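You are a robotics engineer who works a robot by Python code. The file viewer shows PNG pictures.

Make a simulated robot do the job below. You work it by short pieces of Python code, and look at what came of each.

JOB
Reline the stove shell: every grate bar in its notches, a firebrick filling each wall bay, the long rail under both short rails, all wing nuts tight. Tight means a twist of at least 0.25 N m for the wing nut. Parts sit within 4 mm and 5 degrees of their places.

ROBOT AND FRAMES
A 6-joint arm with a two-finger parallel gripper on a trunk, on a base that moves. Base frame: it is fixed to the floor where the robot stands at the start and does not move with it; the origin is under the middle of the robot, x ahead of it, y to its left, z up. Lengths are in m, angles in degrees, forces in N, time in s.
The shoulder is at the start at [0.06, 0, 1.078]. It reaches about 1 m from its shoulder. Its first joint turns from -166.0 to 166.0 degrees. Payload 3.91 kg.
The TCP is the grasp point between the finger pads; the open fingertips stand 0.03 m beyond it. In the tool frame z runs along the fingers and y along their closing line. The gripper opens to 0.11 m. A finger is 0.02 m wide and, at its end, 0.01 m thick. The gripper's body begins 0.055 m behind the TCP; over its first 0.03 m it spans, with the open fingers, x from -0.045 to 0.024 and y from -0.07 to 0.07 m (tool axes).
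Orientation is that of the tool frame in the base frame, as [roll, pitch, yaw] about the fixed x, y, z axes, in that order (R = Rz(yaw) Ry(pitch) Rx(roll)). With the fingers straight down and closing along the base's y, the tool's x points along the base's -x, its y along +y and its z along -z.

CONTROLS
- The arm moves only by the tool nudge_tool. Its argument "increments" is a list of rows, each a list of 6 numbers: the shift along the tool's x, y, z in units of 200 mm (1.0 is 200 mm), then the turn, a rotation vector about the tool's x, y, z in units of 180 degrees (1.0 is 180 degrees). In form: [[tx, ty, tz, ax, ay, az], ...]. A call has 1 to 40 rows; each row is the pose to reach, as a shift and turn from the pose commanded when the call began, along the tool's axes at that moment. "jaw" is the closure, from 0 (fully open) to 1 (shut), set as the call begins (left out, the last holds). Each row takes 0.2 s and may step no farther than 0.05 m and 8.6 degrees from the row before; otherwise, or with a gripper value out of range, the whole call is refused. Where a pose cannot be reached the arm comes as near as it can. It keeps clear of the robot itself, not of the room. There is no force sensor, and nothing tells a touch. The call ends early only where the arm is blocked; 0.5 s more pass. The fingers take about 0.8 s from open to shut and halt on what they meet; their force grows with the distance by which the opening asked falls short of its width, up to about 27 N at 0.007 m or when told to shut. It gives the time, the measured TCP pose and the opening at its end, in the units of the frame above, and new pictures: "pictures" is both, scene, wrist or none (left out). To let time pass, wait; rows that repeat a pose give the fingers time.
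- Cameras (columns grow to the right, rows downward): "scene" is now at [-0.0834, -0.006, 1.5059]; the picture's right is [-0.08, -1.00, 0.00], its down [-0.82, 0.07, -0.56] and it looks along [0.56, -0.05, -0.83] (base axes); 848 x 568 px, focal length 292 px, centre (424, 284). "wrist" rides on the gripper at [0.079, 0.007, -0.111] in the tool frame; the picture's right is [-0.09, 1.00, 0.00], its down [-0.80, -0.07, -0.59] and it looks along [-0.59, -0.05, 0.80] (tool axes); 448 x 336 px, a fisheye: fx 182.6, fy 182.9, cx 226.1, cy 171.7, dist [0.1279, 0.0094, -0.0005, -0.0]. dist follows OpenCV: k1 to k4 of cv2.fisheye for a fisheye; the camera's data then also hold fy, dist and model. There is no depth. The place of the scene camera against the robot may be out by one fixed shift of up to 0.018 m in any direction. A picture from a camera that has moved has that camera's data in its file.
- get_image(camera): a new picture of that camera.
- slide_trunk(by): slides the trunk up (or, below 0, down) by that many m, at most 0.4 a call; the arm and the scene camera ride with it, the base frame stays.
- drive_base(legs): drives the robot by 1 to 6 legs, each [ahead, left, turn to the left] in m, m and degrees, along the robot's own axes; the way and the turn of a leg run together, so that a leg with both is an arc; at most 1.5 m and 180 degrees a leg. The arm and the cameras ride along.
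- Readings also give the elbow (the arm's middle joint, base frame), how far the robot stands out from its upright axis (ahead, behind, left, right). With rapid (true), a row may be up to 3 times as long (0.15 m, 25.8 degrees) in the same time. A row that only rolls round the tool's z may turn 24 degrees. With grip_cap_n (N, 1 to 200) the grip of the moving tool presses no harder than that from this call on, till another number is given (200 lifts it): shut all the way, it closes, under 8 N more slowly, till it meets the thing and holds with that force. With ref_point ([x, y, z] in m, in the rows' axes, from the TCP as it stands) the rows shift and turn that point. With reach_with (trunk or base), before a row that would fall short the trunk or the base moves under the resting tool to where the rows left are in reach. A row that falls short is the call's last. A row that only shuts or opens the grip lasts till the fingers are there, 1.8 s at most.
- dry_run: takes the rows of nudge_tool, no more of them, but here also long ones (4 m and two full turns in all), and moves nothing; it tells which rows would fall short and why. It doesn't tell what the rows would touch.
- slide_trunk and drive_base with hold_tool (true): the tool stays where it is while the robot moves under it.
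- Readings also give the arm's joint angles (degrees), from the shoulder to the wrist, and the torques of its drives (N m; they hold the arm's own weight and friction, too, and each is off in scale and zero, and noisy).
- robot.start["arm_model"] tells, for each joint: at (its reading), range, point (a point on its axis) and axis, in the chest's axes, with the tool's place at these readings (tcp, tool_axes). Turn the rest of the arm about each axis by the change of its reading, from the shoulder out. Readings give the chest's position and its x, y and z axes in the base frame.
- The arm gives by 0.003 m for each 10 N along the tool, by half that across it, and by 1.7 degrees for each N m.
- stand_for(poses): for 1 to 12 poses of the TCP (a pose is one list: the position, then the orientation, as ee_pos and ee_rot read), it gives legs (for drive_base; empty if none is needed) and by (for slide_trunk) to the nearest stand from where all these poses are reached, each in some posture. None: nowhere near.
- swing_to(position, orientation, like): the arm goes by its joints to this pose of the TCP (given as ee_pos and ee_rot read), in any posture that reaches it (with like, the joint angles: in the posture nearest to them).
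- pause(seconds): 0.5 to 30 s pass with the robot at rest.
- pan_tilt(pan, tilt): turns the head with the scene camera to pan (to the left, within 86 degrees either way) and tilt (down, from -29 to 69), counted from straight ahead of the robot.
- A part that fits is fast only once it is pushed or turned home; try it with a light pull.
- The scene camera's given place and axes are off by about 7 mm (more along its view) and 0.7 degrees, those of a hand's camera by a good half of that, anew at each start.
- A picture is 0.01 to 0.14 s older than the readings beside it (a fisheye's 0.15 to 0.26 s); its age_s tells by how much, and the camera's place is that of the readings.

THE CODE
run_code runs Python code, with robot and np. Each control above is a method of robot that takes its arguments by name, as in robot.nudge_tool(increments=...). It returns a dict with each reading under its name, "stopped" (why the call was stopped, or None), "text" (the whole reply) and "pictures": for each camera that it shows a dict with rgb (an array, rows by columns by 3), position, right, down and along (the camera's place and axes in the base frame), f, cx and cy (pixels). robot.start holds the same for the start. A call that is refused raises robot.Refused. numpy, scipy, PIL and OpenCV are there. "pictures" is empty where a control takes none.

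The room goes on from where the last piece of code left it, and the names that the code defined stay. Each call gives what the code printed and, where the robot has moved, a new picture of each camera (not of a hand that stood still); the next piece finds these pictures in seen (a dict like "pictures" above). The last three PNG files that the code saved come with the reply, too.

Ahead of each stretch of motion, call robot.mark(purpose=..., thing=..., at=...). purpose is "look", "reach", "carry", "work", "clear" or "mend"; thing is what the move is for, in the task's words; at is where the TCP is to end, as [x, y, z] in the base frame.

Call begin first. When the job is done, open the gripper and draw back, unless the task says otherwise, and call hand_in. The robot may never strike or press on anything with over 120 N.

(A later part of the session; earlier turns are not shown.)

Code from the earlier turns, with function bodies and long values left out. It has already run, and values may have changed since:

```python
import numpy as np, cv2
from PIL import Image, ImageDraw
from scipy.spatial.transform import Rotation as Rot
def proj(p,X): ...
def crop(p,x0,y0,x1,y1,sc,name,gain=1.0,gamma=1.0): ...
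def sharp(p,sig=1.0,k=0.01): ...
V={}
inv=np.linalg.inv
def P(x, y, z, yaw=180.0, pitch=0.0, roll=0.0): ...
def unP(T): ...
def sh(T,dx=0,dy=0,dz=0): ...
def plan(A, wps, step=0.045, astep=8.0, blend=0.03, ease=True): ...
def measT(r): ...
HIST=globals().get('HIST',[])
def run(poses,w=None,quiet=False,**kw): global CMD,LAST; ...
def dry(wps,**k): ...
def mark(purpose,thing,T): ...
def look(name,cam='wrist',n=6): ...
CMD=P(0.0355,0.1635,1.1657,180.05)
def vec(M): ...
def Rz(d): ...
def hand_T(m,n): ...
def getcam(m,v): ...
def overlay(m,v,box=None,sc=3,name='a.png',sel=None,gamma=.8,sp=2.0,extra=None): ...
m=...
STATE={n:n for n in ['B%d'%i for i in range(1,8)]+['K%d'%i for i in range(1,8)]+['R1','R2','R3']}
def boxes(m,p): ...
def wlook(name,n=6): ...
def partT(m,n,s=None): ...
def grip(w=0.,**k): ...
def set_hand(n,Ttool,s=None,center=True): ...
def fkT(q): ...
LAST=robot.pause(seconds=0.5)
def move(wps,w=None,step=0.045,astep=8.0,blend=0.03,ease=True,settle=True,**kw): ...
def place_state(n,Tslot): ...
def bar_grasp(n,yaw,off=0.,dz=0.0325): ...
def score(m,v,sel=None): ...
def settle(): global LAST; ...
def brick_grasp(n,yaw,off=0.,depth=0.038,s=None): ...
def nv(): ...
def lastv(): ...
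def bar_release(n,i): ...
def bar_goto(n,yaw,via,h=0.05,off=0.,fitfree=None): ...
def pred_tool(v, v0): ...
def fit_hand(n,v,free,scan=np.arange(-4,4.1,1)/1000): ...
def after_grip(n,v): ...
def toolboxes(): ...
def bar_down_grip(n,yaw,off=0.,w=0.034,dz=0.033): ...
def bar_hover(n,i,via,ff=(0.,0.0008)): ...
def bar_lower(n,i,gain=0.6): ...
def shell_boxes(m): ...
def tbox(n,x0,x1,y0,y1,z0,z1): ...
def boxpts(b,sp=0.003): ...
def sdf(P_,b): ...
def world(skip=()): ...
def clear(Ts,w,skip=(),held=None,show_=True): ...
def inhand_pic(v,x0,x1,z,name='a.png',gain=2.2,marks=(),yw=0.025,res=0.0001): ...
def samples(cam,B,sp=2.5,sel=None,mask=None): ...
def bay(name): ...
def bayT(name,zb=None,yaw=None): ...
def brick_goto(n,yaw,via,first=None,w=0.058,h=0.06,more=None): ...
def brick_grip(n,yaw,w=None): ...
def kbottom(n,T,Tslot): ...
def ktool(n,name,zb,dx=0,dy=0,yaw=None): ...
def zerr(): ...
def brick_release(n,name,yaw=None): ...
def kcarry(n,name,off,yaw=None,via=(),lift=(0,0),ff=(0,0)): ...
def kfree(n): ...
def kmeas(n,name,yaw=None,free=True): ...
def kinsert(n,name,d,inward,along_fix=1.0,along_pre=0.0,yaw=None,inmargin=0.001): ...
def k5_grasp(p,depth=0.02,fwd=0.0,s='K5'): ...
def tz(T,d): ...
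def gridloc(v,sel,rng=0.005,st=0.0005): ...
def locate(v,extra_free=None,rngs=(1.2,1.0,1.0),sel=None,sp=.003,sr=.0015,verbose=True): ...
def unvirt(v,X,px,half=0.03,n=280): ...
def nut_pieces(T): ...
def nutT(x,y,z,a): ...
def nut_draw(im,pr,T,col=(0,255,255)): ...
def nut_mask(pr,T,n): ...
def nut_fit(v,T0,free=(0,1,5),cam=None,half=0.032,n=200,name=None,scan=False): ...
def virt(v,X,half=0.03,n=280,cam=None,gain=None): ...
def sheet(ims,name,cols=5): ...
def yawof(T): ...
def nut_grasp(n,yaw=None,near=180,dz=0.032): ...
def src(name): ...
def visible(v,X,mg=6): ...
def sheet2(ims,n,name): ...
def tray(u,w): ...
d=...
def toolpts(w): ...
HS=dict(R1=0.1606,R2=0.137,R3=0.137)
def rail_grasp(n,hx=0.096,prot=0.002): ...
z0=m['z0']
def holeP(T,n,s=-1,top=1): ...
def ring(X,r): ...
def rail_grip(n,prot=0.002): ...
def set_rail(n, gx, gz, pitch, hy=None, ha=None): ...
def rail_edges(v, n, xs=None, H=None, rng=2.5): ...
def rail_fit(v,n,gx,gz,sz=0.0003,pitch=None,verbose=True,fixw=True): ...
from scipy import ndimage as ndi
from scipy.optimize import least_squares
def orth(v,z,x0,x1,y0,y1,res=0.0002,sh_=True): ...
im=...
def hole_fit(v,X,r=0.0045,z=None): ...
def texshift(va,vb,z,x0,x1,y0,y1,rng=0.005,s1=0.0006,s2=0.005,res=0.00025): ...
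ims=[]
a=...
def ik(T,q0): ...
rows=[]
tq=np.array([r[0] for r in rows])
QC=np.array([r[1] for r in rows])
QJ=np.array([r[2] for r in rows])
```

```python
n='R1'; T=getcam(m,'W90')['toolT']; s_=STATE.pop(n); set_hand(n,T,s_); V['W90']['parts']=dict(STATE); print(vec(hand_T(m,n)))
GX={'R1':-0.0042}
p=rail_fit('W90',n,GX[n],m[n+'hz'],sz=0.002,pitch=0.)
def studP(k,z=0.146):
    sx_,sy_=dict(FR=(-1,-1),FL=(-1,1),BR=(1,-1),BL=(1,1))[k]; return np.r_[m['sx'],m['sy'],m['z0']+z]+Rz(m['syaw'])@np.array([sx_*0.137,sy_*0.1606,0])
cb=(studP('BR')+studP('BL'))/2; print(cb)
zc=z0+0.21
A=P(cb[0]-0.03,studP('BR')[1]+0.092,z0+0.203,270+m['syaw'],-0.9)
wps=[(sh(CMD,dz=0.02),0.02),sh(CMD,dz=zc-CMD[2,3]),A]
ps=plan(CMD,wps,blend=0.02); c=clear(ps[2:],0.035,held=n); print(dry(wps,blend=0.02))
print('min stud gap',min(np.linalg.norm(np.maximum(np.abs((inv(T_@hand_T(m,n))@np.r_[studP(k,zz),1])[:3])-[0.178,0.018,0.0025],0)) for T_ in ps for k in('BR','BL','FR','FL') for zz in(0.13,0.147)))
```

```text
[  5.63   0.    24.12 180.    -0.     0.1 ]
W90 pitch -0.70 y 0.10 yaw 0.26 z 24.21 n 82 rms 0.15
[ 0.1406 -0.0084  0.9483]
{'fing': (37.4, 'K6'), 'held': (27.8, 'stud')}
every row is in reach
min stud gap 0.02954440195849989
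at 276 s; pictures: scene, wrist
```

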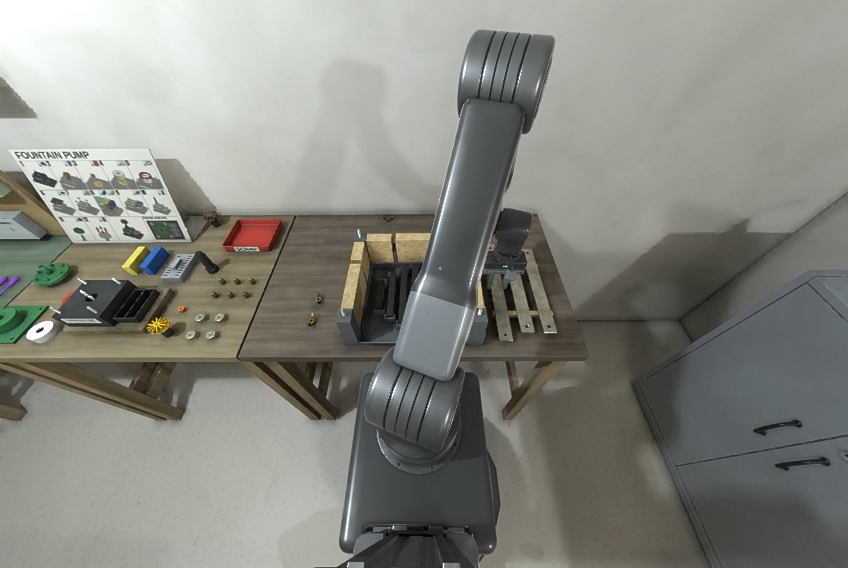

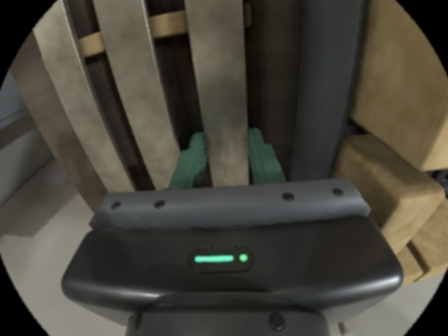

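```python
A=P(cb[0]-0.036,studP('BR')[1]+0.092,z0+0.203,270+m['syaw'],-0.9)
wps=[(sh(CMD,dz=0.02),0.02),sh(CMD,dz=zc-CMD[2,3]),A]
mark('carry','long rail',P(0.1406,-0.004,z0+0.144,270))
move(wps,blend=0.02,astep=7); settle()
v=nv(); wlook(v); rail_fit(v,n,GX[n],0.0242); locate(v); rail_fit(v,n,GX[n],0.0242)
overlay(m,v,(90,0,400,210),4,'o.png',extra=np.r_[ring(studP('BR'),0.0035),ring(studP('BR',0.117),0.004)])
```

```text
t281.0 cmd [  0.1046  -0.077    1.0053 270.1077  -0.9      0.    ] err mm [-1.  -0.6  0.6] deg [ 0.2  0.2 -0.3] w 0.0348 q [-1.7, 34.8, 0.0, 90.1, 1.2, 55.3, -88.8] tq [0.31, -22.84, -1.38, -9.52, -1.24, -0.23, -0.07]
W91 pitch -2.40 y 0.78 yaw -0.44 z 24.25 n 82 rms 0.39
grid [ 0.5  1.5 -1.5] 20.9/20.3 score 0.53 W91 vis-cam [ 0.45  1.32 -1.49] vis-meas [-0.8   0.7  -0.51 -0.14  0.03  0.05] vis-cmd [-1.81  0.23  0.07  0.06  0.22 -0.35]
W91 pitch -2.37 y 0.79 yaw -0.45 z 24.25 n 82 rms 0.40
at 282 s; pictures: scene, wrist, o.png
```

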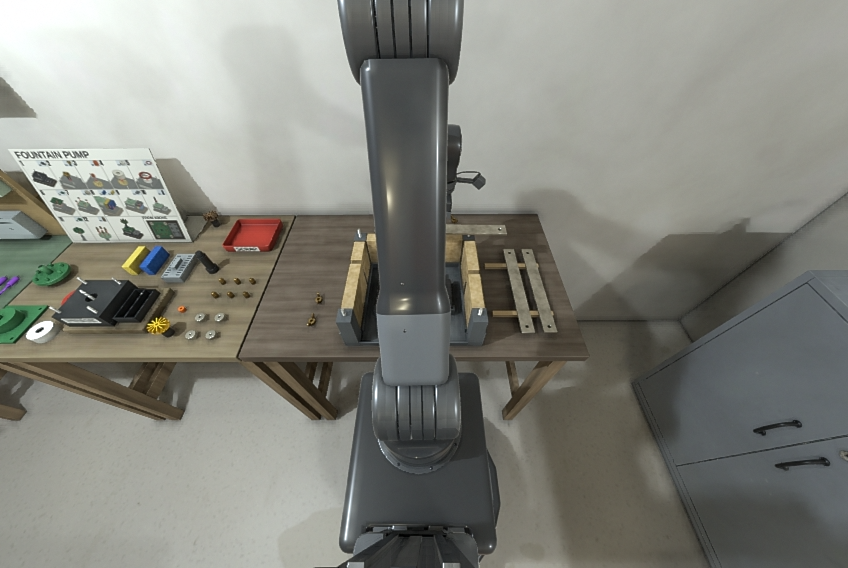

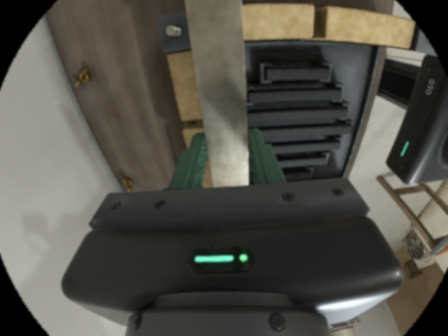

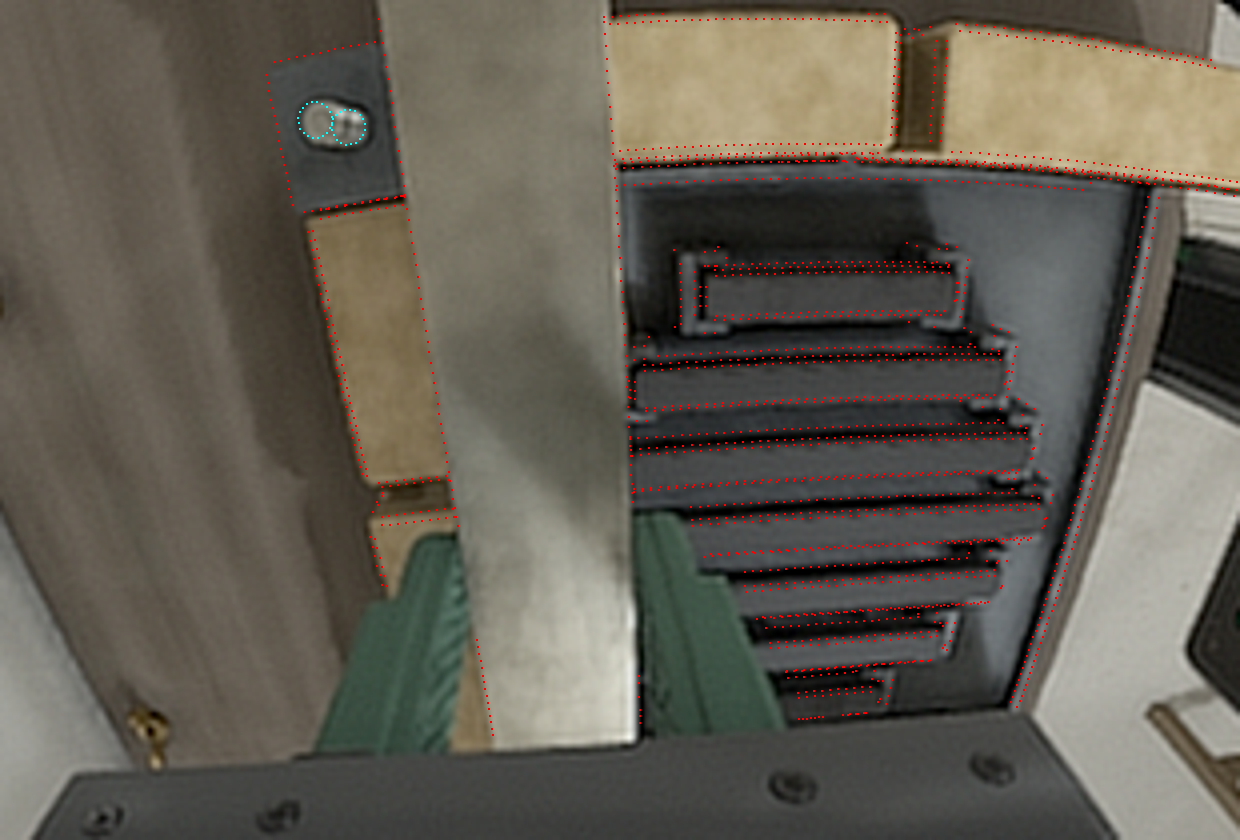

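```python
def tool_rect(v,z,x0,x1,y0,y1,res=0.0002,sh_=False,pitch=0.):
    c=getcam(m,v); Tt=c['toolT']; xs=np.arange(x1,x0,-res); ys=np.arange(y0,y1,res); X,Y=np.meshgrid(xs,ys,indexing='ij')
    Q=np.stack([X,Y,z-X*np.tan(np.radians(pitch))],-1)@Tt[:3,:3].T+Tt[:3,3]; uv=proj(c,Q).astype(np.float32)
    return cv2.remap((sharp(V[v],1.1,.01) if sh_ else V[v])['f32'].astype(np.float32),uv[...,0],uv[...,1],cv2.INTER_CUBIC),xs,ys
import matplotlib; matplotlib.use('Agg'); import matplotlib.pyplot as plt
def edge_prof(v,z,gam=1.0,pitch=0.):
    a,xs,ys=tool_rect(v,z,0.0,0.1,-0.024,0.024,0.0001,pitch=pitch); a=np.clip(a,0,255)/255; a=a**gam; g=np.linalg.norm(ndi.gaussian_filter(a,(15,3,0),order=(0,1,0)),axis=2)
    L=ys[(g*(ys<-0.015)*(ys>-0.0205)).argmax(1)]; R_=ys[(g*(ys>0.015)*(ys<0.0205)).argmax(1)]; return xs,L,R_
fig,ax=plt.subplots(2,2,figsize=(14,8))
for j,gam in enumerate((1,2.2)):
  for v,z in(('W86',0.0238),('W90',0.0217),('W91',0.0217)):
    xs,L,R_=edge_prof(v,z,gam); ax[0,j].plot(xs,-L*1e3,label=v); ax[1,j].plot(xs,R_*1e3,label=v)
for a in ax.ravel(): a.set_ylim(16,19.5); a.grid(); a.legend()
plt.tight_layout(); plt.savefig('a.png',dpi=80); plt.close()
ims=[]
for v in('W90','W91'):
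    a,xs,ys=tool_rect(v,0.0217,-0.03,0.104,-0.03,0.03,0.0002,True); ims.append(Image.fromarray(np.clip(a*1.3,0,255).astype(np.uint8)))
a,xs,ys=orth('W91',z0+0.146,studP('BR')[0]-0.0335,studP('BR')[0]+0.0335,studP('BR')[1]-0.015,studP('BR')[1]+0.015,0.0001); im=Image.fromarray(np.clip(a*1.3,0,255).astype(np.uint8)); d=ImageDraw.Draw(im); d.ellipse([150-40,335-40,150+40,335+40],outline=(255,0,0)); ims.append(im)
sheet2(ims,3,'b.png')
```

```text
Traceback (most recent call last):
  File "code124", line 5, in <module>
    import matplotlib; matplotlib.use('Agg'); import matplotlib.pyplot as plt
    ^^^^^^^^^^^^^^^^^
ModuleNotFoundError: No module named 'matplotlib'
at 282 s; pictures: none, as the robot has not moved
```

```python
def edge_prof(v,z,gam=1.0,pitch=0.):
    a,xs,ys=tool_rect(v,z,-0.025,0.1,-0.024,0.024,0.0001,pitch=pitch); a=np.clip(a,0,255)/255; a=a**gam; g=np.linalg.norm(ndi.gaussian_filter(a,(20,3,0),order=(0,1,0)),axis=2)
    L=ys[(g*(ys<-0.015)*(ys>-0.0205)).argmax(1)]; R_=ys[(g*(ys>0.015)*(ys<0.0205)).argmax(1)]; return xs,L,R_
np.set_printoptions(linewidth=200,suppress=True)
for gam in(1,2.2):
  for v,z in(('W86',0.0238),('W90',0.0217),('W91',0.0217)):
    xs,L,R_=edge_prof(v,z,gam); k=slice(30,None,70)
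    if v=='W86': print('x ',(xs[k]*1e3).round(0))
    print(v,'L',(-L[k]*1e3).round(1)); print(v,'R',(R_[k]*1e3).round(1))
ims=[]
for v in('W90','W91'):
    a,xs,ys=tool_rect(v,0.0217,-0.03,0.104,-0.03,0.03,0.0002,True); ims.append(Image.fromarray(np.clip(a*1.3,0,255).astype(np.uint8)))
a,xs,ys=orth('W91',z0+0.146,studP('BR')[0]-0.0335,studP('BR')[0]+0.0335,studP('BR')[1]-0.015,studP('BR')[1]+0.015,0.0001); im=Image.fromarray(np.clip(a*1.3,0,255).astype(np.uint8)); d=ImageDraw.Draw(im); d.ellipse([150-40,335-40,150+40,335+40],outline=(255,0,0)); ims.append(im)
sheet2(ims,3,'b.png')
```

```text
x  [ 97.  90.  83.  76.  69.  62.  55.  48.  41.  34.  27.  20.  13.   6.  -1.  -8. -15. -22.]
W86 L [17.4 17.5 17.5 17.5 17.6 17.6 17.5 17.6 17.6 17.5 17.1 17.6 17.4 16.7 19.1 17.4 17.5 17.7]
W86 R [17.8 17.7 17.8 17.7 17.7 17.7 17.7 17.6 17.7 17.6 17.6 17.9 17.7 17.4 17.4 17.1 17.2 17.8]
W90 L [16.7 16.8 17.1 17.2 17.4 17.2 17.2 17.2 17.2 17.3 17.3 17.3 17.  19.6 19.3 17.2 17.3 17.6]
W90 R [18.2 18.  18.1 18.1 17.9 18.  17.9 17.9 17.9 17.9 17.9 17.8 17.5 17.2 17.2 17.2 17.2 17.6]
W91 L [16.9 16.9 17.  17.  16.9 16.7 17.  17.  16.5 16.6 16.2 17.  16.7 16.7 16.9 17.2 17.1 17.1]
W91 R [18.3 17.2 17.4 18.1 18.  17.9 17.8 18.1 17.9 17.8 17.8 17.6 17.6 17.4 17.3 17.9 17.8 17.7]
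x  [ 97.  90.  83.  76.  69.  62.  55.  48.  41.  34.  27.  20.  13.   6.  -1.  -8. -15. -22.]
W86 L [17.1 17.1 17.2 17.1 17.3 17.2 17.1 17.2 17.2 17.4 17.  17.2 17.  16.4 19.3 17.2 17.1 17.2]
W86 R [17.6 17.4 17.4 17.4 17.3 17.2 17.2 17.2 17.2 17.2 17.4 17.4 17.3 17.3 17.3 17.1 17.1 17.2]
W90 L [16.6 16.6 16.7 16.7 16.9 16.8 16.8 16.9 16.9 16.9 17.  17.  16.8 19.8 19.4 19.3 17.  17.1]
W90 R [17.9 17.8 17.7 17.6 17.6 17.6 17.5 17.4 17.5 17.5 17.5 17.5 17.3 17.  17.1 17.  16.9 16.9]
W91 L [16.7 16.7 16.7 16.8 16.8 16.7 16.9 16.9 16.5 16.5 16.  16.7 16.5 16.5 16.7 16.9 16.8 17. ]
W91 R [16.9 17.3 17.6 18.  17.9 17.8 17.6 17.7 17.7 17.6 17.4 17.5 17.4 17.2 17.1 17.7 17.6 17.5]
at 282 s; pictures: b.png
```

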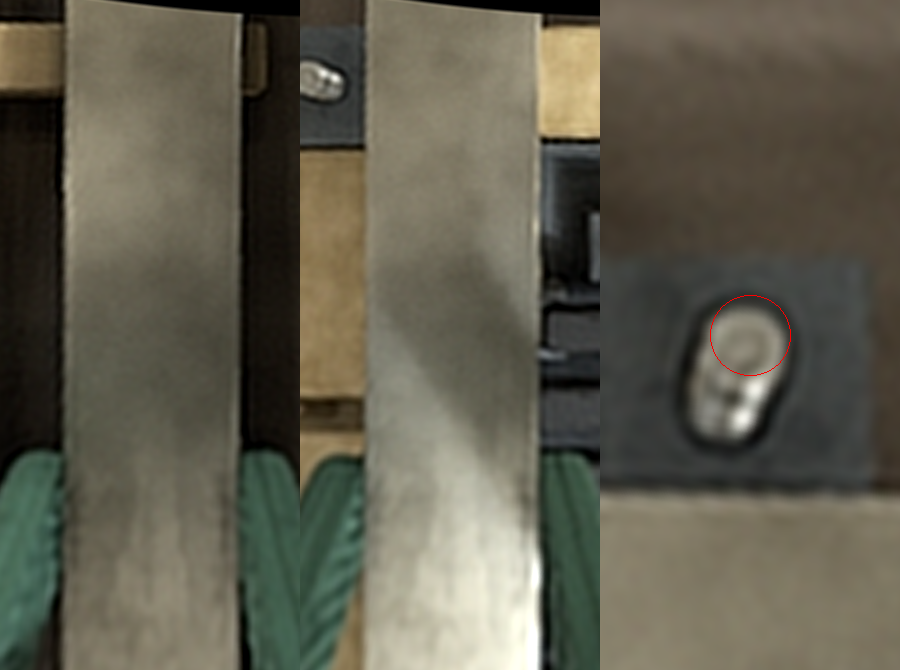

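```python
code='''
HT=0.1455
RH={}   # in-hand: x of near hole, y at the grip, yaw, pitch, z of centre
def rail_H(n):
    r=RH[n]; H=np.eye(4); H[:3,:3]=Rot.from_euler('xyz',[180,r['p'],r['a']],degrees=True).as_matrix(); H[:3,3]=np.array([0,r['y'],r['z']])-H[:3,:3]@[HS[n]-r['x'],0,0]; return H
def rail_sync(n):
    H=rail_H(n); m[n+'hx'],m[n+'hy'],m[n+'hz']=H[:3,3]; m[n+'hp']=RH[n]['p']; m[n+'ha']=RH[n]['a']; m[n+'hr']=180.
def rail_tool(n,kn,kf,hn,hf):
    # tool pose with the underside of the near/far hole hn/hf above the stud tops
    a=studP(kn,HT+hn+m['rh']/2); b=studP(kf,HT+hf+m['rh']/2); x=(a-b)/np.linalg.norm(a-b); y=np.cross([0,0,1.],x); y/=np.linalg.norm(y)
    T=np.eye(4); T[:3,:3]=np.c_[x,y,np.cross(x,y)]; T[:3,3]=a-x*HS[n]; return T@inv(rail_H(n))
def rail_err(n,T,kn,kf):
    R=T@rail_H(n); a=holeP(R,n,1,-1)-studP(kn,HT); b=holeP(R,n,-1,-1)-studP(kf,HT); print('near',(a*1e3).round(2),'far',(b*1e3).round(2)); return a,b
'''
open('lib23.py','w').write(code); exec(code)
RH['R1']=dict(x=0.1648,y=0.0002,a=0.17,p=0.1,z=0.0242); rail_sync('R1')
selg=lambda s: not (s[0] in 'KR' or s in('post','stud'))
e_=[m['W91e%d'%i] for i in range(6)]; T1=getcam(m,'W91')['toolT']; T2=locate('W91',sel=selg); print(vec(inv(T1)@T2),(T2[:3,3]-T1[:3,3])*1e3)
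for i in range(6): m['W91e%d'%i]=e_[i]
print(sorted(set(b[0] for b in boxes(m,getcam(m,'W91')))))
Hh=rail_tool(n,'BR','BL',0.006,0.011); print(unP(Hh))
wps=[sh(Hh,dz=0.019),(Hh,0.012)]; clear(plan(CMD,wps,blend=0.008),0.035,held=n)
move(wps,blend=0.008); settle()
v=nv(); wlook(v); T=locate(v); rail_err(n,T,'BR','BL'); T=locate(v,sel=selg); rail_err(n,T,'BR','BL')
overlay(m,v,(120,0,420,210),4,'o.png')
```

```text
grid [ 1.  1. -0.] 20.1/19.8 score 0.52 W91 vis-cam [1.   0.59 0.07] vis-meas [-0.24 -0.03  1.04 -0.16 -0.05 -0.02] vis-cmd [-1.25 -0.49  1.63  0.04  0.15 -0.42]
[ 0.7  -0.55 -1.57  0.08  0.02  0.07] [ 0.5557 -0.7254  1.5576]
['B1', 'B2', 'B3', 'B4', 'B5', 'B6', 'B7', 'K1', 'K2', 'K3', 'K4', 'K5', 'K6', 'K7', 'R1', 'R2', 'R3', 'div', 'floor', 'kerb', 'lip', 'notch', 'post', 'seat', 'wall']
[  0.1408  -0.0047   0.9831 270.2778  -0.9918   0.0029]
{'held': (3.5, 'stud'), 'fing': (34.5, 'K3')}
t282.8 cmd [  0.1408  -0.0047   0.9831 270.2778  -0.9918   0.0029] err mm [-2.1 -1.2  1.1] deg [0.01 0.3  0.03] w 0.0348 q [-9.6, 40.2, 0.0, 84.8, 1.3, 55.0, -81.4] tq [0.58, -25.83, -1.11, -9.53, -1.26, -0.15, 0.0]
grid [-0.   1.   0.5] 18.4/17.9 score 0.55 W92 vis-cam [-0.07  0.98  0.78] vis-meas [ 1.29  0.43 -0.37 -0.06 -0.03  0.  ] vis-cmd [-0.82 -0.85  0.95 -0.05  0.27 -0.07]
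near [-1.15 -0.84  7.09] far [-0.75 -0.87 11.82]
grid [-0.   1.   0.5] 18.2/17.7 score 0.55 W92 vis-cam [-0.11  1.    0.78] vis-meas [ 1.25  0.45 -0.37 -0.05 -0.03  0.02] vis-cmd [-0.85 -0.84  0.95 -0.05  0.27 -0.05]
near [-1.14 -0.82  7.08] far [-0.83 -0.85 11.83]
at 283 s; pictures: scene, wrist, o.png
```

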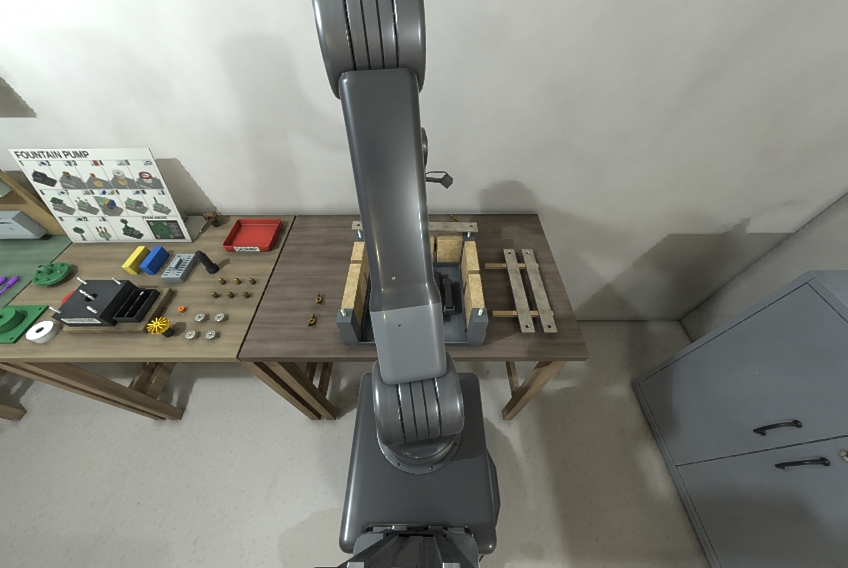

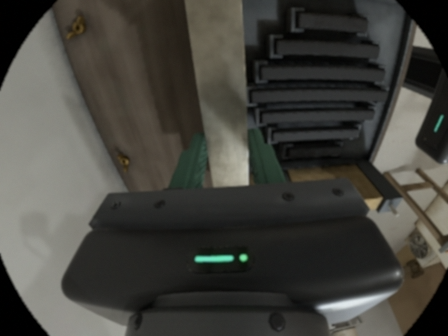

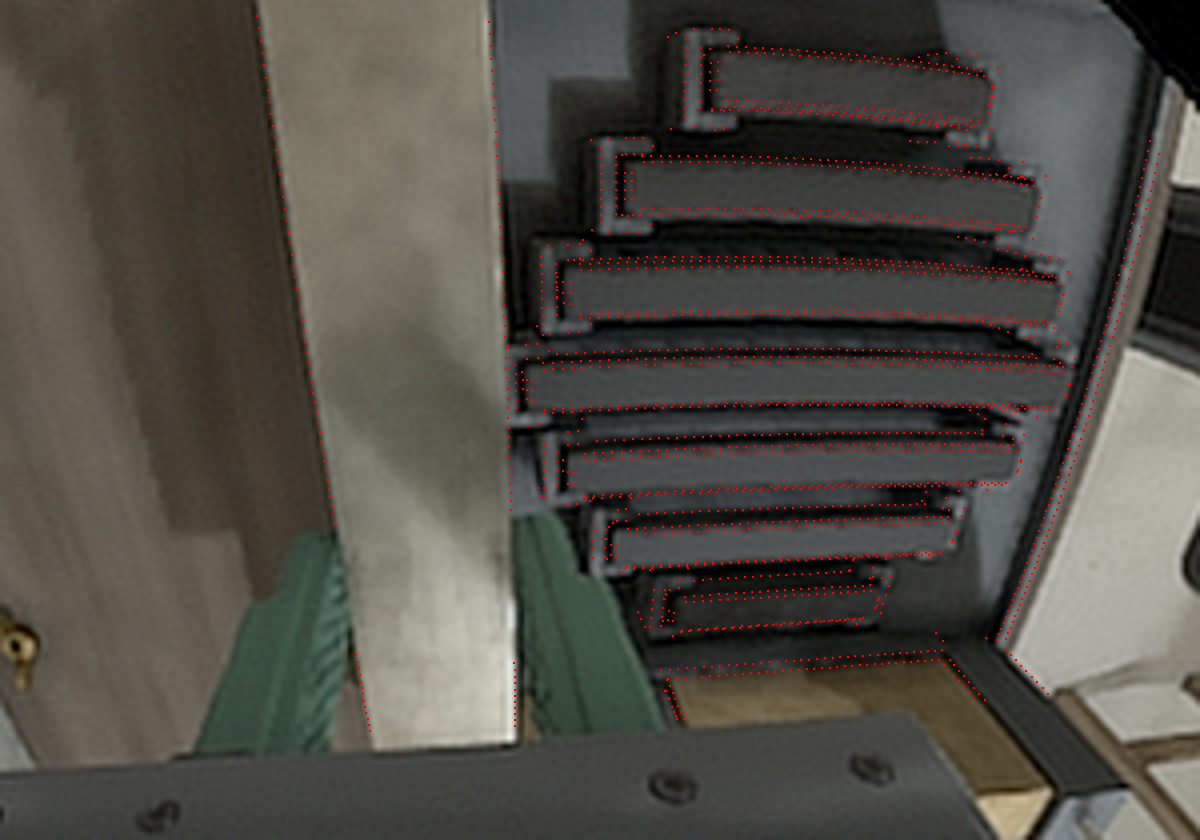

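```python
p=look('S20','scene',16); sv=[v_ for v_ in V if v_.startswith('S')]; print(sv)
c=getcam(m,'S20'); T=getcam(m,'W92')['toolT']; R=T@rail_H(n)
ims=[]
for k,s in(('BL',-1),('BR',1)):
    u,w=proj(c,studP(k)); x0,y0=int(u)-14,int(w)-14; sc=20
    im=crop(sharp(p,0.6,.02),x0,y0,x0+28,y0+28,sc,None,gamma=.8); d=ImageDraw.Draw(im)
    for Q,col in((ring(holeP(R,n,s,1),0.0045),(255,0,0)),(ring(studP(k,HT),0.004),(0,255,255)),(ring(studP(k,0.117),0.004),(0,255,255))):
        for a,b in (proj(c,Q)-[x0,y0]+.5)*sc-.5: d.ellipse([a-1,b-1,a+1,b+1],fill=col)
    ims.append(im)
sheet2(ims,2,'a.png')
```

```text
['S0', 'S1', 'S2', 'S3', 'S4', 'S5', 'S6', 'S20']
at 283 s; pictures: a.png
```

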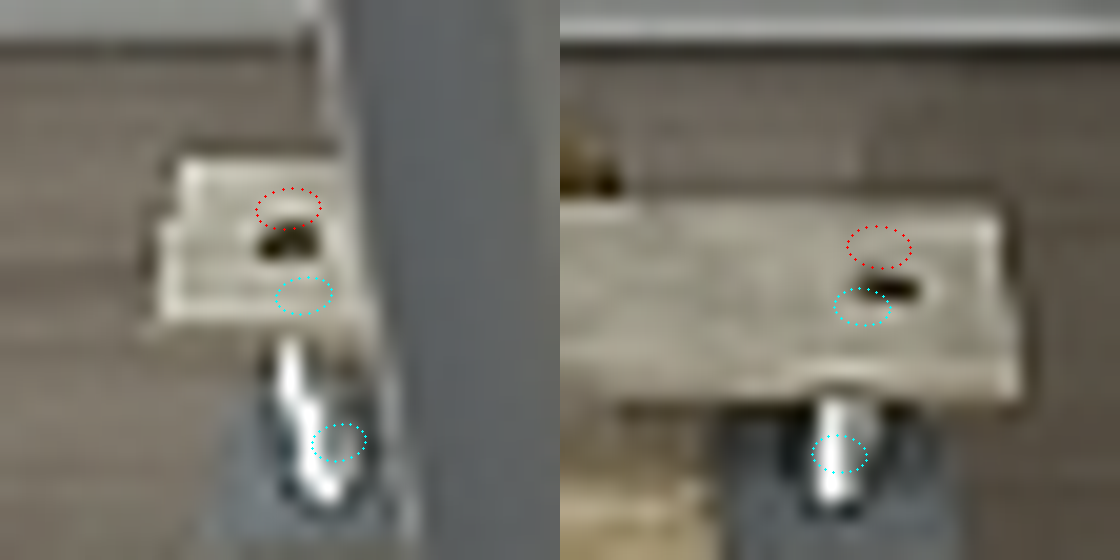

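```python
code='''
def rail_widths(v,z):
    a,xs,ys=tool_rect(v,z,0.018,0.099,-0.026,0.026,0.0001); a=(np.clip(a,0,255)/255)**1.6; g=np.linalg.norm(ndi.gaussian_filter(a,(12,3,0),order=(0,1,0)),axis=2)
    def pk(mask):
        h=g*mask; i=h.argmax(1); r=np.arange(len(i)); i=np.clip(i,1,len(ys)-2); a_,b_,c_=g[r,i-1],g[r,i],g[r,i+1]; return ys[i]+0.0001*np.clip(0.5*(a_-c_)/(a_-2*b_+c_-1e-12),-1,1),b_
    L,gl=pk((ys<-0.0145)&(ys>-0.0215)); R_,gr=pk((ys>0.0145)&(ys<0.0215)); return xs,L,R_,gl,gr
RREF={}
def rail_track(n,v):
    v0,r0=RREF[n]; z=r0['z']-0.0025; xs,L0,R0,_,_=rail_widths(v0,z); xs,L,R_,gl,gr=rail_widths(v,z); D=z+0.113; yc=0.0064
    def res(p):
        h=p[0]*np.pi/180*xs+p[3]; dy=p[1]+p[2]*np.pi/180*xs
        return np.r_[((L0+dy-yc)*D/(D-h)+yc-L)[::10]/1e-4,((R0+dy-yc)*D/(D-h)+yc-R_)[::10]/1e-4,p[3]/0.00015]
    s=least_squares(res,[0,0,0,0],loss='cauchy',x_scale=[1,.001,1,.001]); p=s.x
    RH[n]=dict(r0,p=r0['p']+p[0],y=r0['y']+p[1],a=r0['a']+p[2],z=r0['z']-p[3]); rail_sync(n); print('in hand dpitch %.2f dy %.2f dyaw %.2f dz %.2f mad %.2f'%(p[0],p[1]*1e3,p[2],p[3]*1e3,np.median(np.abs(s.fun))*.1))
def rail_look(n,kn,kf,bias=(0,0,0),sel=None):
    v=nv(); wlook(v); rail_track(n,v); T=locate(v,sel=sel).copy(); T[:3,3]+=bias; print('tq',LAST['joint torques']); return rail_err(n,T,kn,kf)
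'''
open('lib24.py','w').write(code); exec(code)
RREF['R1']=('W92',dict(RH['R1']))
rail_track(n,'W91'); rail_track(n,'W90'); rail_track(n,'W92')
BIAS=np.array([-0.0004,0.0005,-0.0010])
run([sh(CMD,0.0009,0.0001,-0.002),sh(CMD,0.0014,0.0002,-0.004)]); settle()
a,b=rail_look(n,'BR','BL',BIAS,selg)
```

```text
in hand dpitch 0.65 dy 0.03 dyaw -0.01 dz -0.93 mad 0.08
in hand dpitch -0.28 dy -0.28 dyaw 0.18 dz -0.04 mad 0.06
in hand dpitch 0.00 dy 0.00 dyaw 0.00 dz 0.00 mad 0.00
t284.0 cmd [  0.1422  -0.0045   0.9791 270.2778  -0.9918   0.0029] err mm [-2.  -2.1  0.8] deg [0.01 0.3  0.03] w 0.0348 q [-9.5, 40.7, 0.0, 84.7, 1.3, 54.7, -81.5] tq [-0.51, -25.56, -0.93, -9.6, -1.3, -0.24, -0.01]
in hand dpitch -0.03 dy 0.01 dyaw -0.01 dz 0.03 mad 0.01
grid [-0.5  0.5 -0.5] 18.6/17.8 score 0.54 W93 vis-cam [-0.76  1.32 -0.99] vis-meas [ 0.98  0.26  0.3   0.02 -0.06  0.02] vis-cmd [-0.99 -1.68  1.22  0.03  0.24 -0.06]
tq [0.11, -26.02, -0.93, -9.19, -1.27, -0.16, -0.02]
near [-0.26 -0.93  2.09] far [ 0.03 -0.97  7.41]
at 284 s; pictures: scene, wrist
```

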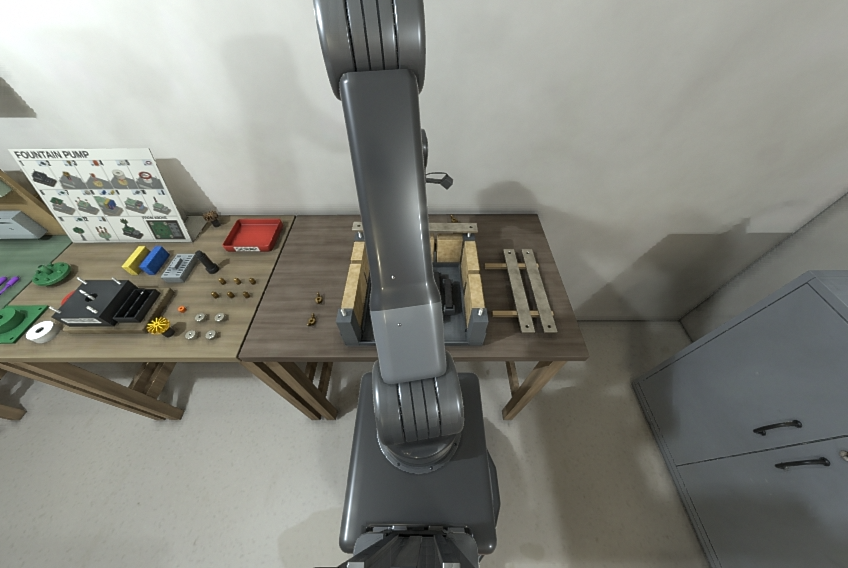

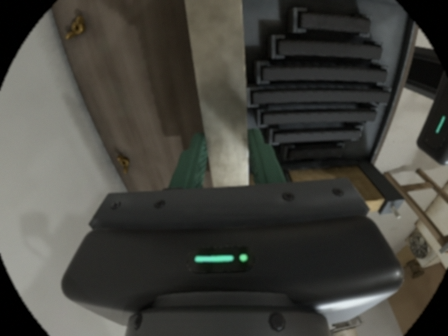

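```python
run([sh(CMD,0.0001,0.00035,-0.001)]); settle()
a,b=rail_look(n,'BR','BL',BIAS,selg)
```

```text
t284.8 cmd [  0.1423  -0.0041   0.9781 270.2778  -0.9918   0.0029] err mm [-1.3 -3.4 -0.6] deg [-0.09  0.3  -0.07] w 0.0348 q [-9.6, 40.8, 0.0, 84.7, 1.1, 54.5, -81.3] tq [0.01, -25.44, -1.39, -9.28, -1.26, -0.19, -0.01]
in hand dpitch 0.03 dy 0.02 dyaw -0.02 dz 0.02 mad 0.01
grid [0.5 1.5 1. ] 18.0/17.6 score 0.54 W94 vis-cam [0.03 2.01 0.44] vis-meas [ 0.42  1.77  1.22 -0.   -0.02  0.07] vis-cmd [-0.96 -1.51  0.75 -0.09  0.28 -0.01]
tq [0.19, -26.0, -1.17, -9.33, -1.07, -0.13, -0.04]
near [ 0.02 -0.47  1.12] far [-0.04 -0.5   5.42]
at 285 s; pictures: scene, wrist
```

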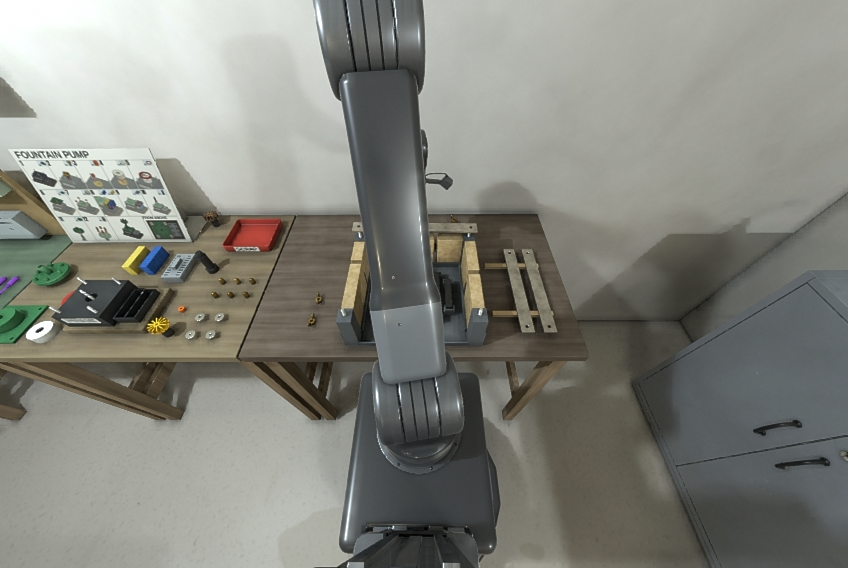

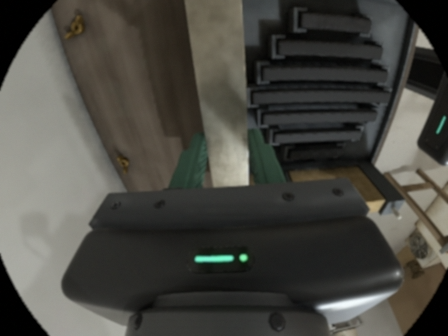

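```python
run([sh(CMD,0,0.0003,-0.001),sh(CMD,0,0.00035,-0.0025),sh(CMD,0,0.0004,-0.004)]); settle()
a,b=rail_look(n,'BR','BL',BIAS,selg)
```

```text
t286.5 cmd [  0.1423  -0.0037   0.9741 270.2778  -0.9918   0.0029] err mm [-0.1 -1.7  1.2] deg [ 0.21  0.3  -0.17] w 0.0348 q [-9.6, 41.3, 0.0, 84.7, 1.4, 54.1, -81.5] tq [1.39, -26.14, -1.23, -8.68, -1.48, -0.23, -0.09]
in hand dpitch 0.75 dy 0.04 dyaw -0.08 dz 0.05 mad 0.04
grid [-0.5  1.5  0.5] 18.1/17.7 score 0.55 W95 vis-cam [-0.49  1.91  0.05] vis-meas [ 0.06  0.55 -0.36 -0.12 -0.11  0.12] vis-cmd [-0.14 -1.15  0.97  0.09  0.2  -0.05]
tq [1.16, -26.55, -1.23, -9.29, -1.57, -0.12, -0.06]
near [ 0.9   0.32 -1.08] far [0.78 0.32 0.21]
at 287 s; pictures: scene, wrist
```

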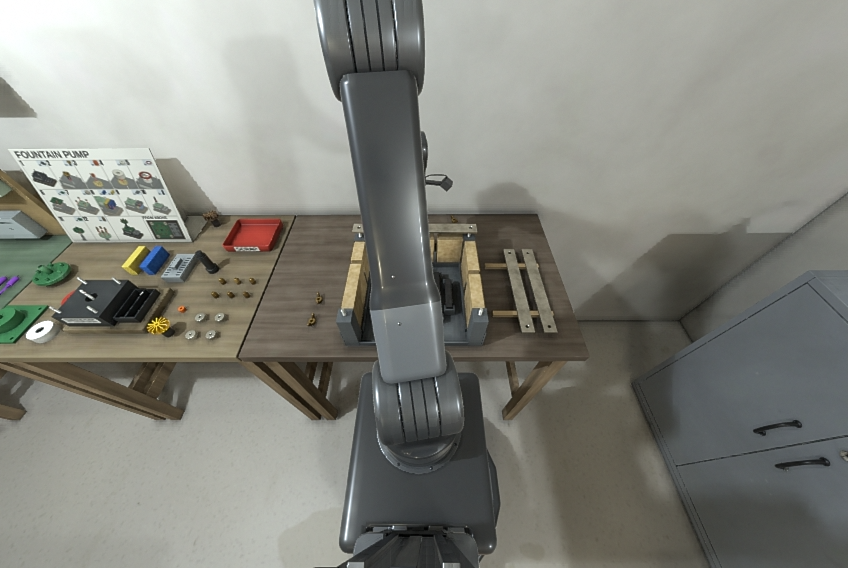

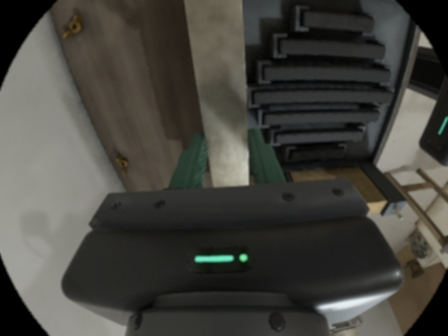

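```python
mark('work','long rail',sh(CMD,dz=-0.028))
run([sh(CMD,0,0.0004,-0.001),sh(CMD,0,0.0004,-0.0025)]); settle()
a,b=rail_look(n,'BR','BL',BIAS,selg)
```

```text
t287.7 cmd [  0.1423  -0.0033   0.9716 270.2778  -0.9918   0.0029] err mm [-1.3 -2.9 -0.3] deg [0.01 0.3  0.03] w 0.0348 q [-9.7, 41.5, 0.0, 84.8, 1.3, 53.7, -81.4] tq [-0.36, -25.75, -1.2, -9.66, -1.27, -0.2, 0.05]
in hand dpitch 0.71 dy 0.02 dyaw -0.07 dz -0.01 mad 0.03
grid [-0.   0.5 -0.5] 18.4/17.9 score 0.55 W96 vis-cam [ 0.23  0.75 -0.27] vis-meas [ 1.19  1.76  1.03 -0.11 -0.08 -0.07] vis-cmd [-0.19 -0.99  0.85 -0.1   0.22 -0.04]
tq [-0.23, -26.46, -1.31, -9.51, -1.26, -0.2, 0.07]
near [ 0.88  0.8  -3.31] far [ 0.71  0.8  -2.87]
at 288 s; pictures: scene, wrist
```

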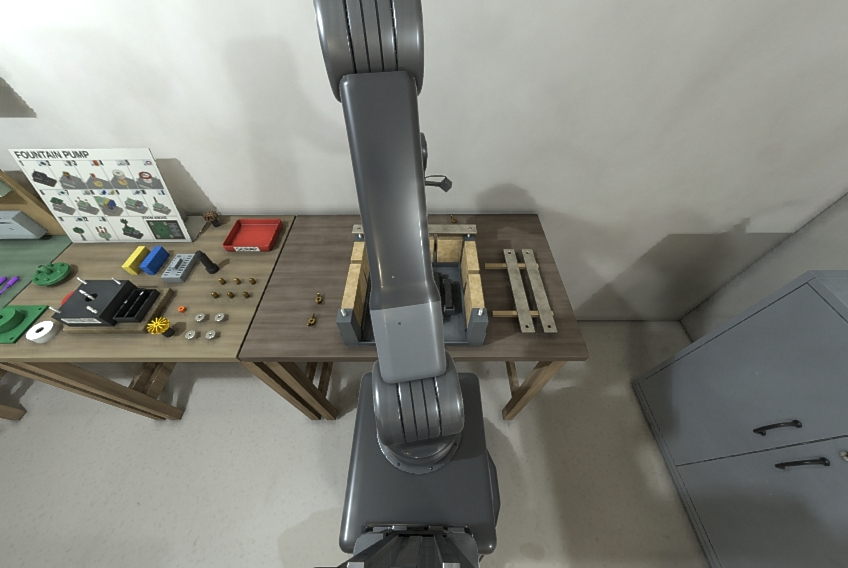

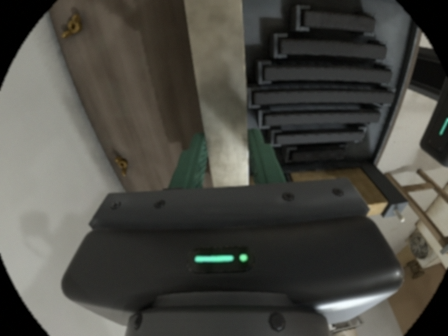

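```python
z0e=zerr()
run([sh(CMD,0,0.0001,-0.002),sh(CMD,0,0.0001,-0.005),sh(CMD,0,0.0001,-0.008)]); print(z0e,zerr())
if zerr()-z0e<3.2:
    run([sh(CMD,dz=-0.004),sh(CMD,dz=-0.008),sh(CMD,dz=-0.012),sh(CMD,dz=-0.015),sh(CMD,dz=-0.017)]); print(zerr())
settle()
a,b=rail_look(n,'BR','BL',BIAS,selg)
```

```text
t289.1 cmd [  0.1423  -0.0032   0.9636 270.2778  -0.9918   0.0029] err mm [-0.8 -2.8  0.7] deg [0.01 0.3  0.03] w 0.0348 q [-9.7, 42.2, 0.0, 85.1, 1.3, 52.7, -81.4] tq [-0.39, -26.31, -1.35, -8.92, -1.25, -0.22, 0.02]
0.5255617454054118 1.2040668817887568
t290.4 cmd [  0.1423  -0.0032   0.9466 270.2778  -0.9918   0.0029] err mm [-0.6 -1.2  1.9] deg [-0.19  0.4  -0.07] w 0.0348 q [-9.8, 43.9, 0.0, 85.4, 1.2, 50.9, -81.3] tq [0.14, -25.94, -1.24, -9.96, -1.23, -0.87, -0.07]
2.1596467325376567
in hand dpitch 0.80 dy -0.01 dyaw -0.07 dz -0.09 mad 0.04
grid [-0.  1.  1.] 17.8/17.5 score 0.55 W97 vis-cam [-0.14  1.48  0.67] vis-meas [ 0.4   0.45  0.48  0.07 -0.01  0.01] vis-cmd [-0.17 -0.74  2.3  -0.22  0.39 -0.06]
tq [0.06, -26.21, -1.08, -10.13, -1.29, -0.96, 0.02]
near [  0.79   1.09 -26.37] far [  0.72   1.09 -27.07]
at 291 s; pictures: scene, wrist
```

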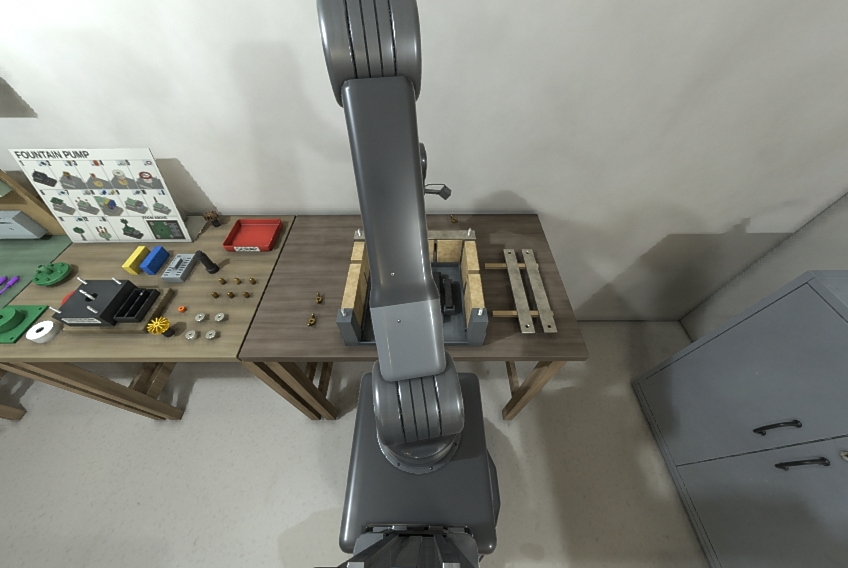

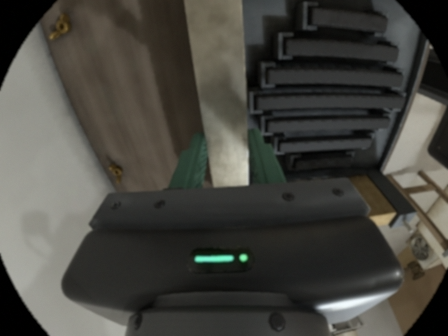

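```python
run([sh(CMD,dz=-0.001),sh(CMD,dz=-0.002)]); settle(); print(zerr())
a,b=rail_look(n,'BR','BL',BIAS,selg)
```

```text
t291.4 cmd [  0.1423  -0.0032   0.9446 270.2778  -0.9918   0.0029] err mm [-0.7 -1.2  3.4] deg [-0.19  0.3   0.03] w 0.0348 q [-9.8, 44.0, 0.0, 85.5, 1.1, 50.6, -81.2] tq [0.64, -23.25, -1.25, -7.49, -1.34, -0.78, 0.06]
3.252051427758862
in hand dpitch 0.97 dy 0.00 dyaw -0.07 dz -0.11 mad 0.03
grid [-0.  1.  1.] 17.7/17.3 score 0.56 W98 vis-cam [-0.17  1.59  0.38] vis-meas [ 0.36  0.48  0.15 -0.1  -0.01 -0.08] vis-cmd [-0.24 -0.81  3.57 -0.19  0.29 -0.06]
tq [1.27, -22.52, -1.06, -7.69, -1.28, -0.61, 0.04]
near [  0.75   1.04 -26.71] far [  0.7    1.03 -28.21]
at 292 s; pictures: scene, wrist
```

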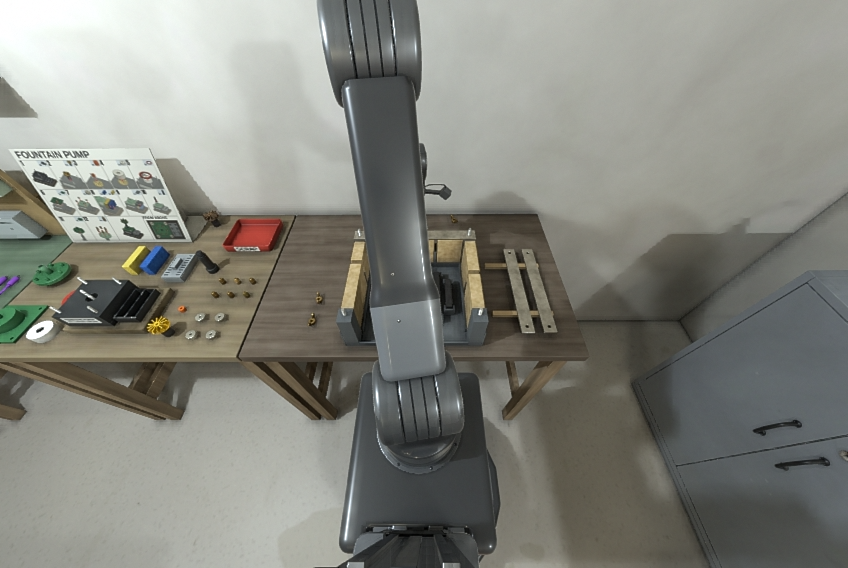

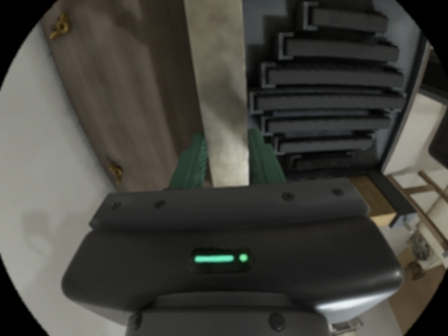

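```python
mark('clear','long rail',sh(CMD,dz=0.06)); grip(0.048); 
v=nv(); wlook(v); rail_track(n,v); print(LAST['joint torques'])
def rail_place(n,kn,kf,z):
    a,b=studP(kn),studP(kf); c=(a+b)/2; s=n+'s'; m[s+'x'],m[s+'y']=c[:2]; m[s+'a']=np.degrees(np.arctan2(*(b-a)[1::-1])); m[s+'z']=z; STATE[n]=s
rail_place('R1','BR','BL',0.1175)
n='R2'; G=rail_grasp(n,hx=HS[n],prot=0.002); print(unP(G))
zc=z0+0.2
wps=[(sh(CMD,dz=0.02),0.025),sh(CMD,dz=zc-CMD[2,3]),sh(G,dz=zc-G[2,3]),(sh(G,dz=0.035),0.035)]
ps=plan(CMD,wps,blend=0.04); c=clear(ps[2:],0.048); print(dry(wps,blend=0.04))
assert min(x[0] for x in c.values())>0.003
mark('reach','short rail',G)
move(wps,blend=0.04); settle()
v=nv(); wlook(v); locate(v,{n+'y':(None,.001),n+'a':(None,.3)})
overlay(m,v,(90,0,400,210),4,'o.png')
```

```text
t292.9 cmd [  0.1423  -0.0032   0.9446 270.2778  -0.9918   0.0029] err mm [-1.5 -2.   1.7] deg [-0.19  0.1  -0.08] w 0.0477 q [-9.7, 44.1, 0.0, 85.7, 1.1, 50.0, -81.3] tq [-0.2, -23.03, -1.46, -7.61, -0.94, -0.18, 0.04]
in hand dpitch 0.71 dy 0.73 dyaw -0.18 dz 3.45 mad 0.04
[-0.2, -23.03, -1.46, -7.61, -0.94, -0.18, 0.04]
[  0.0301  -0.3156   0.8444 179.7645  -0.       0.    ]
{'fing': (27.6, 'stud')}
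every row is in reach
t297.0 cmd [  0.0301  -0.3156   0.8794 179.7645  -0.       0.    ] err mm [-1.7 -2.8  0.4] deg [-0.1   0.1   0.14] w 0.0477 q [28.1, 49.5, 0.0, 90.9, -0.2, 39.6, -27.8] tq [-0.31, -23.95, -1.25, -6.29, -0.73, -0.08, 0.01]
grid [ 1.5  2.  -0.5] 17.6/17.3 score 0.57 W100 vis-cam [ 1.61  1.66 -0.79] vis-meas [ 0.89  1.23  0.03  0.14  0.05 -0.15] vis-cmd [-0.84 -1.53  0.58  0.04  0.15 -0.01]
R2y=-0.3161(0.2) R2a=-0.2652(148.4)
at 298 s; pictures: scene, wrist, o.png
```

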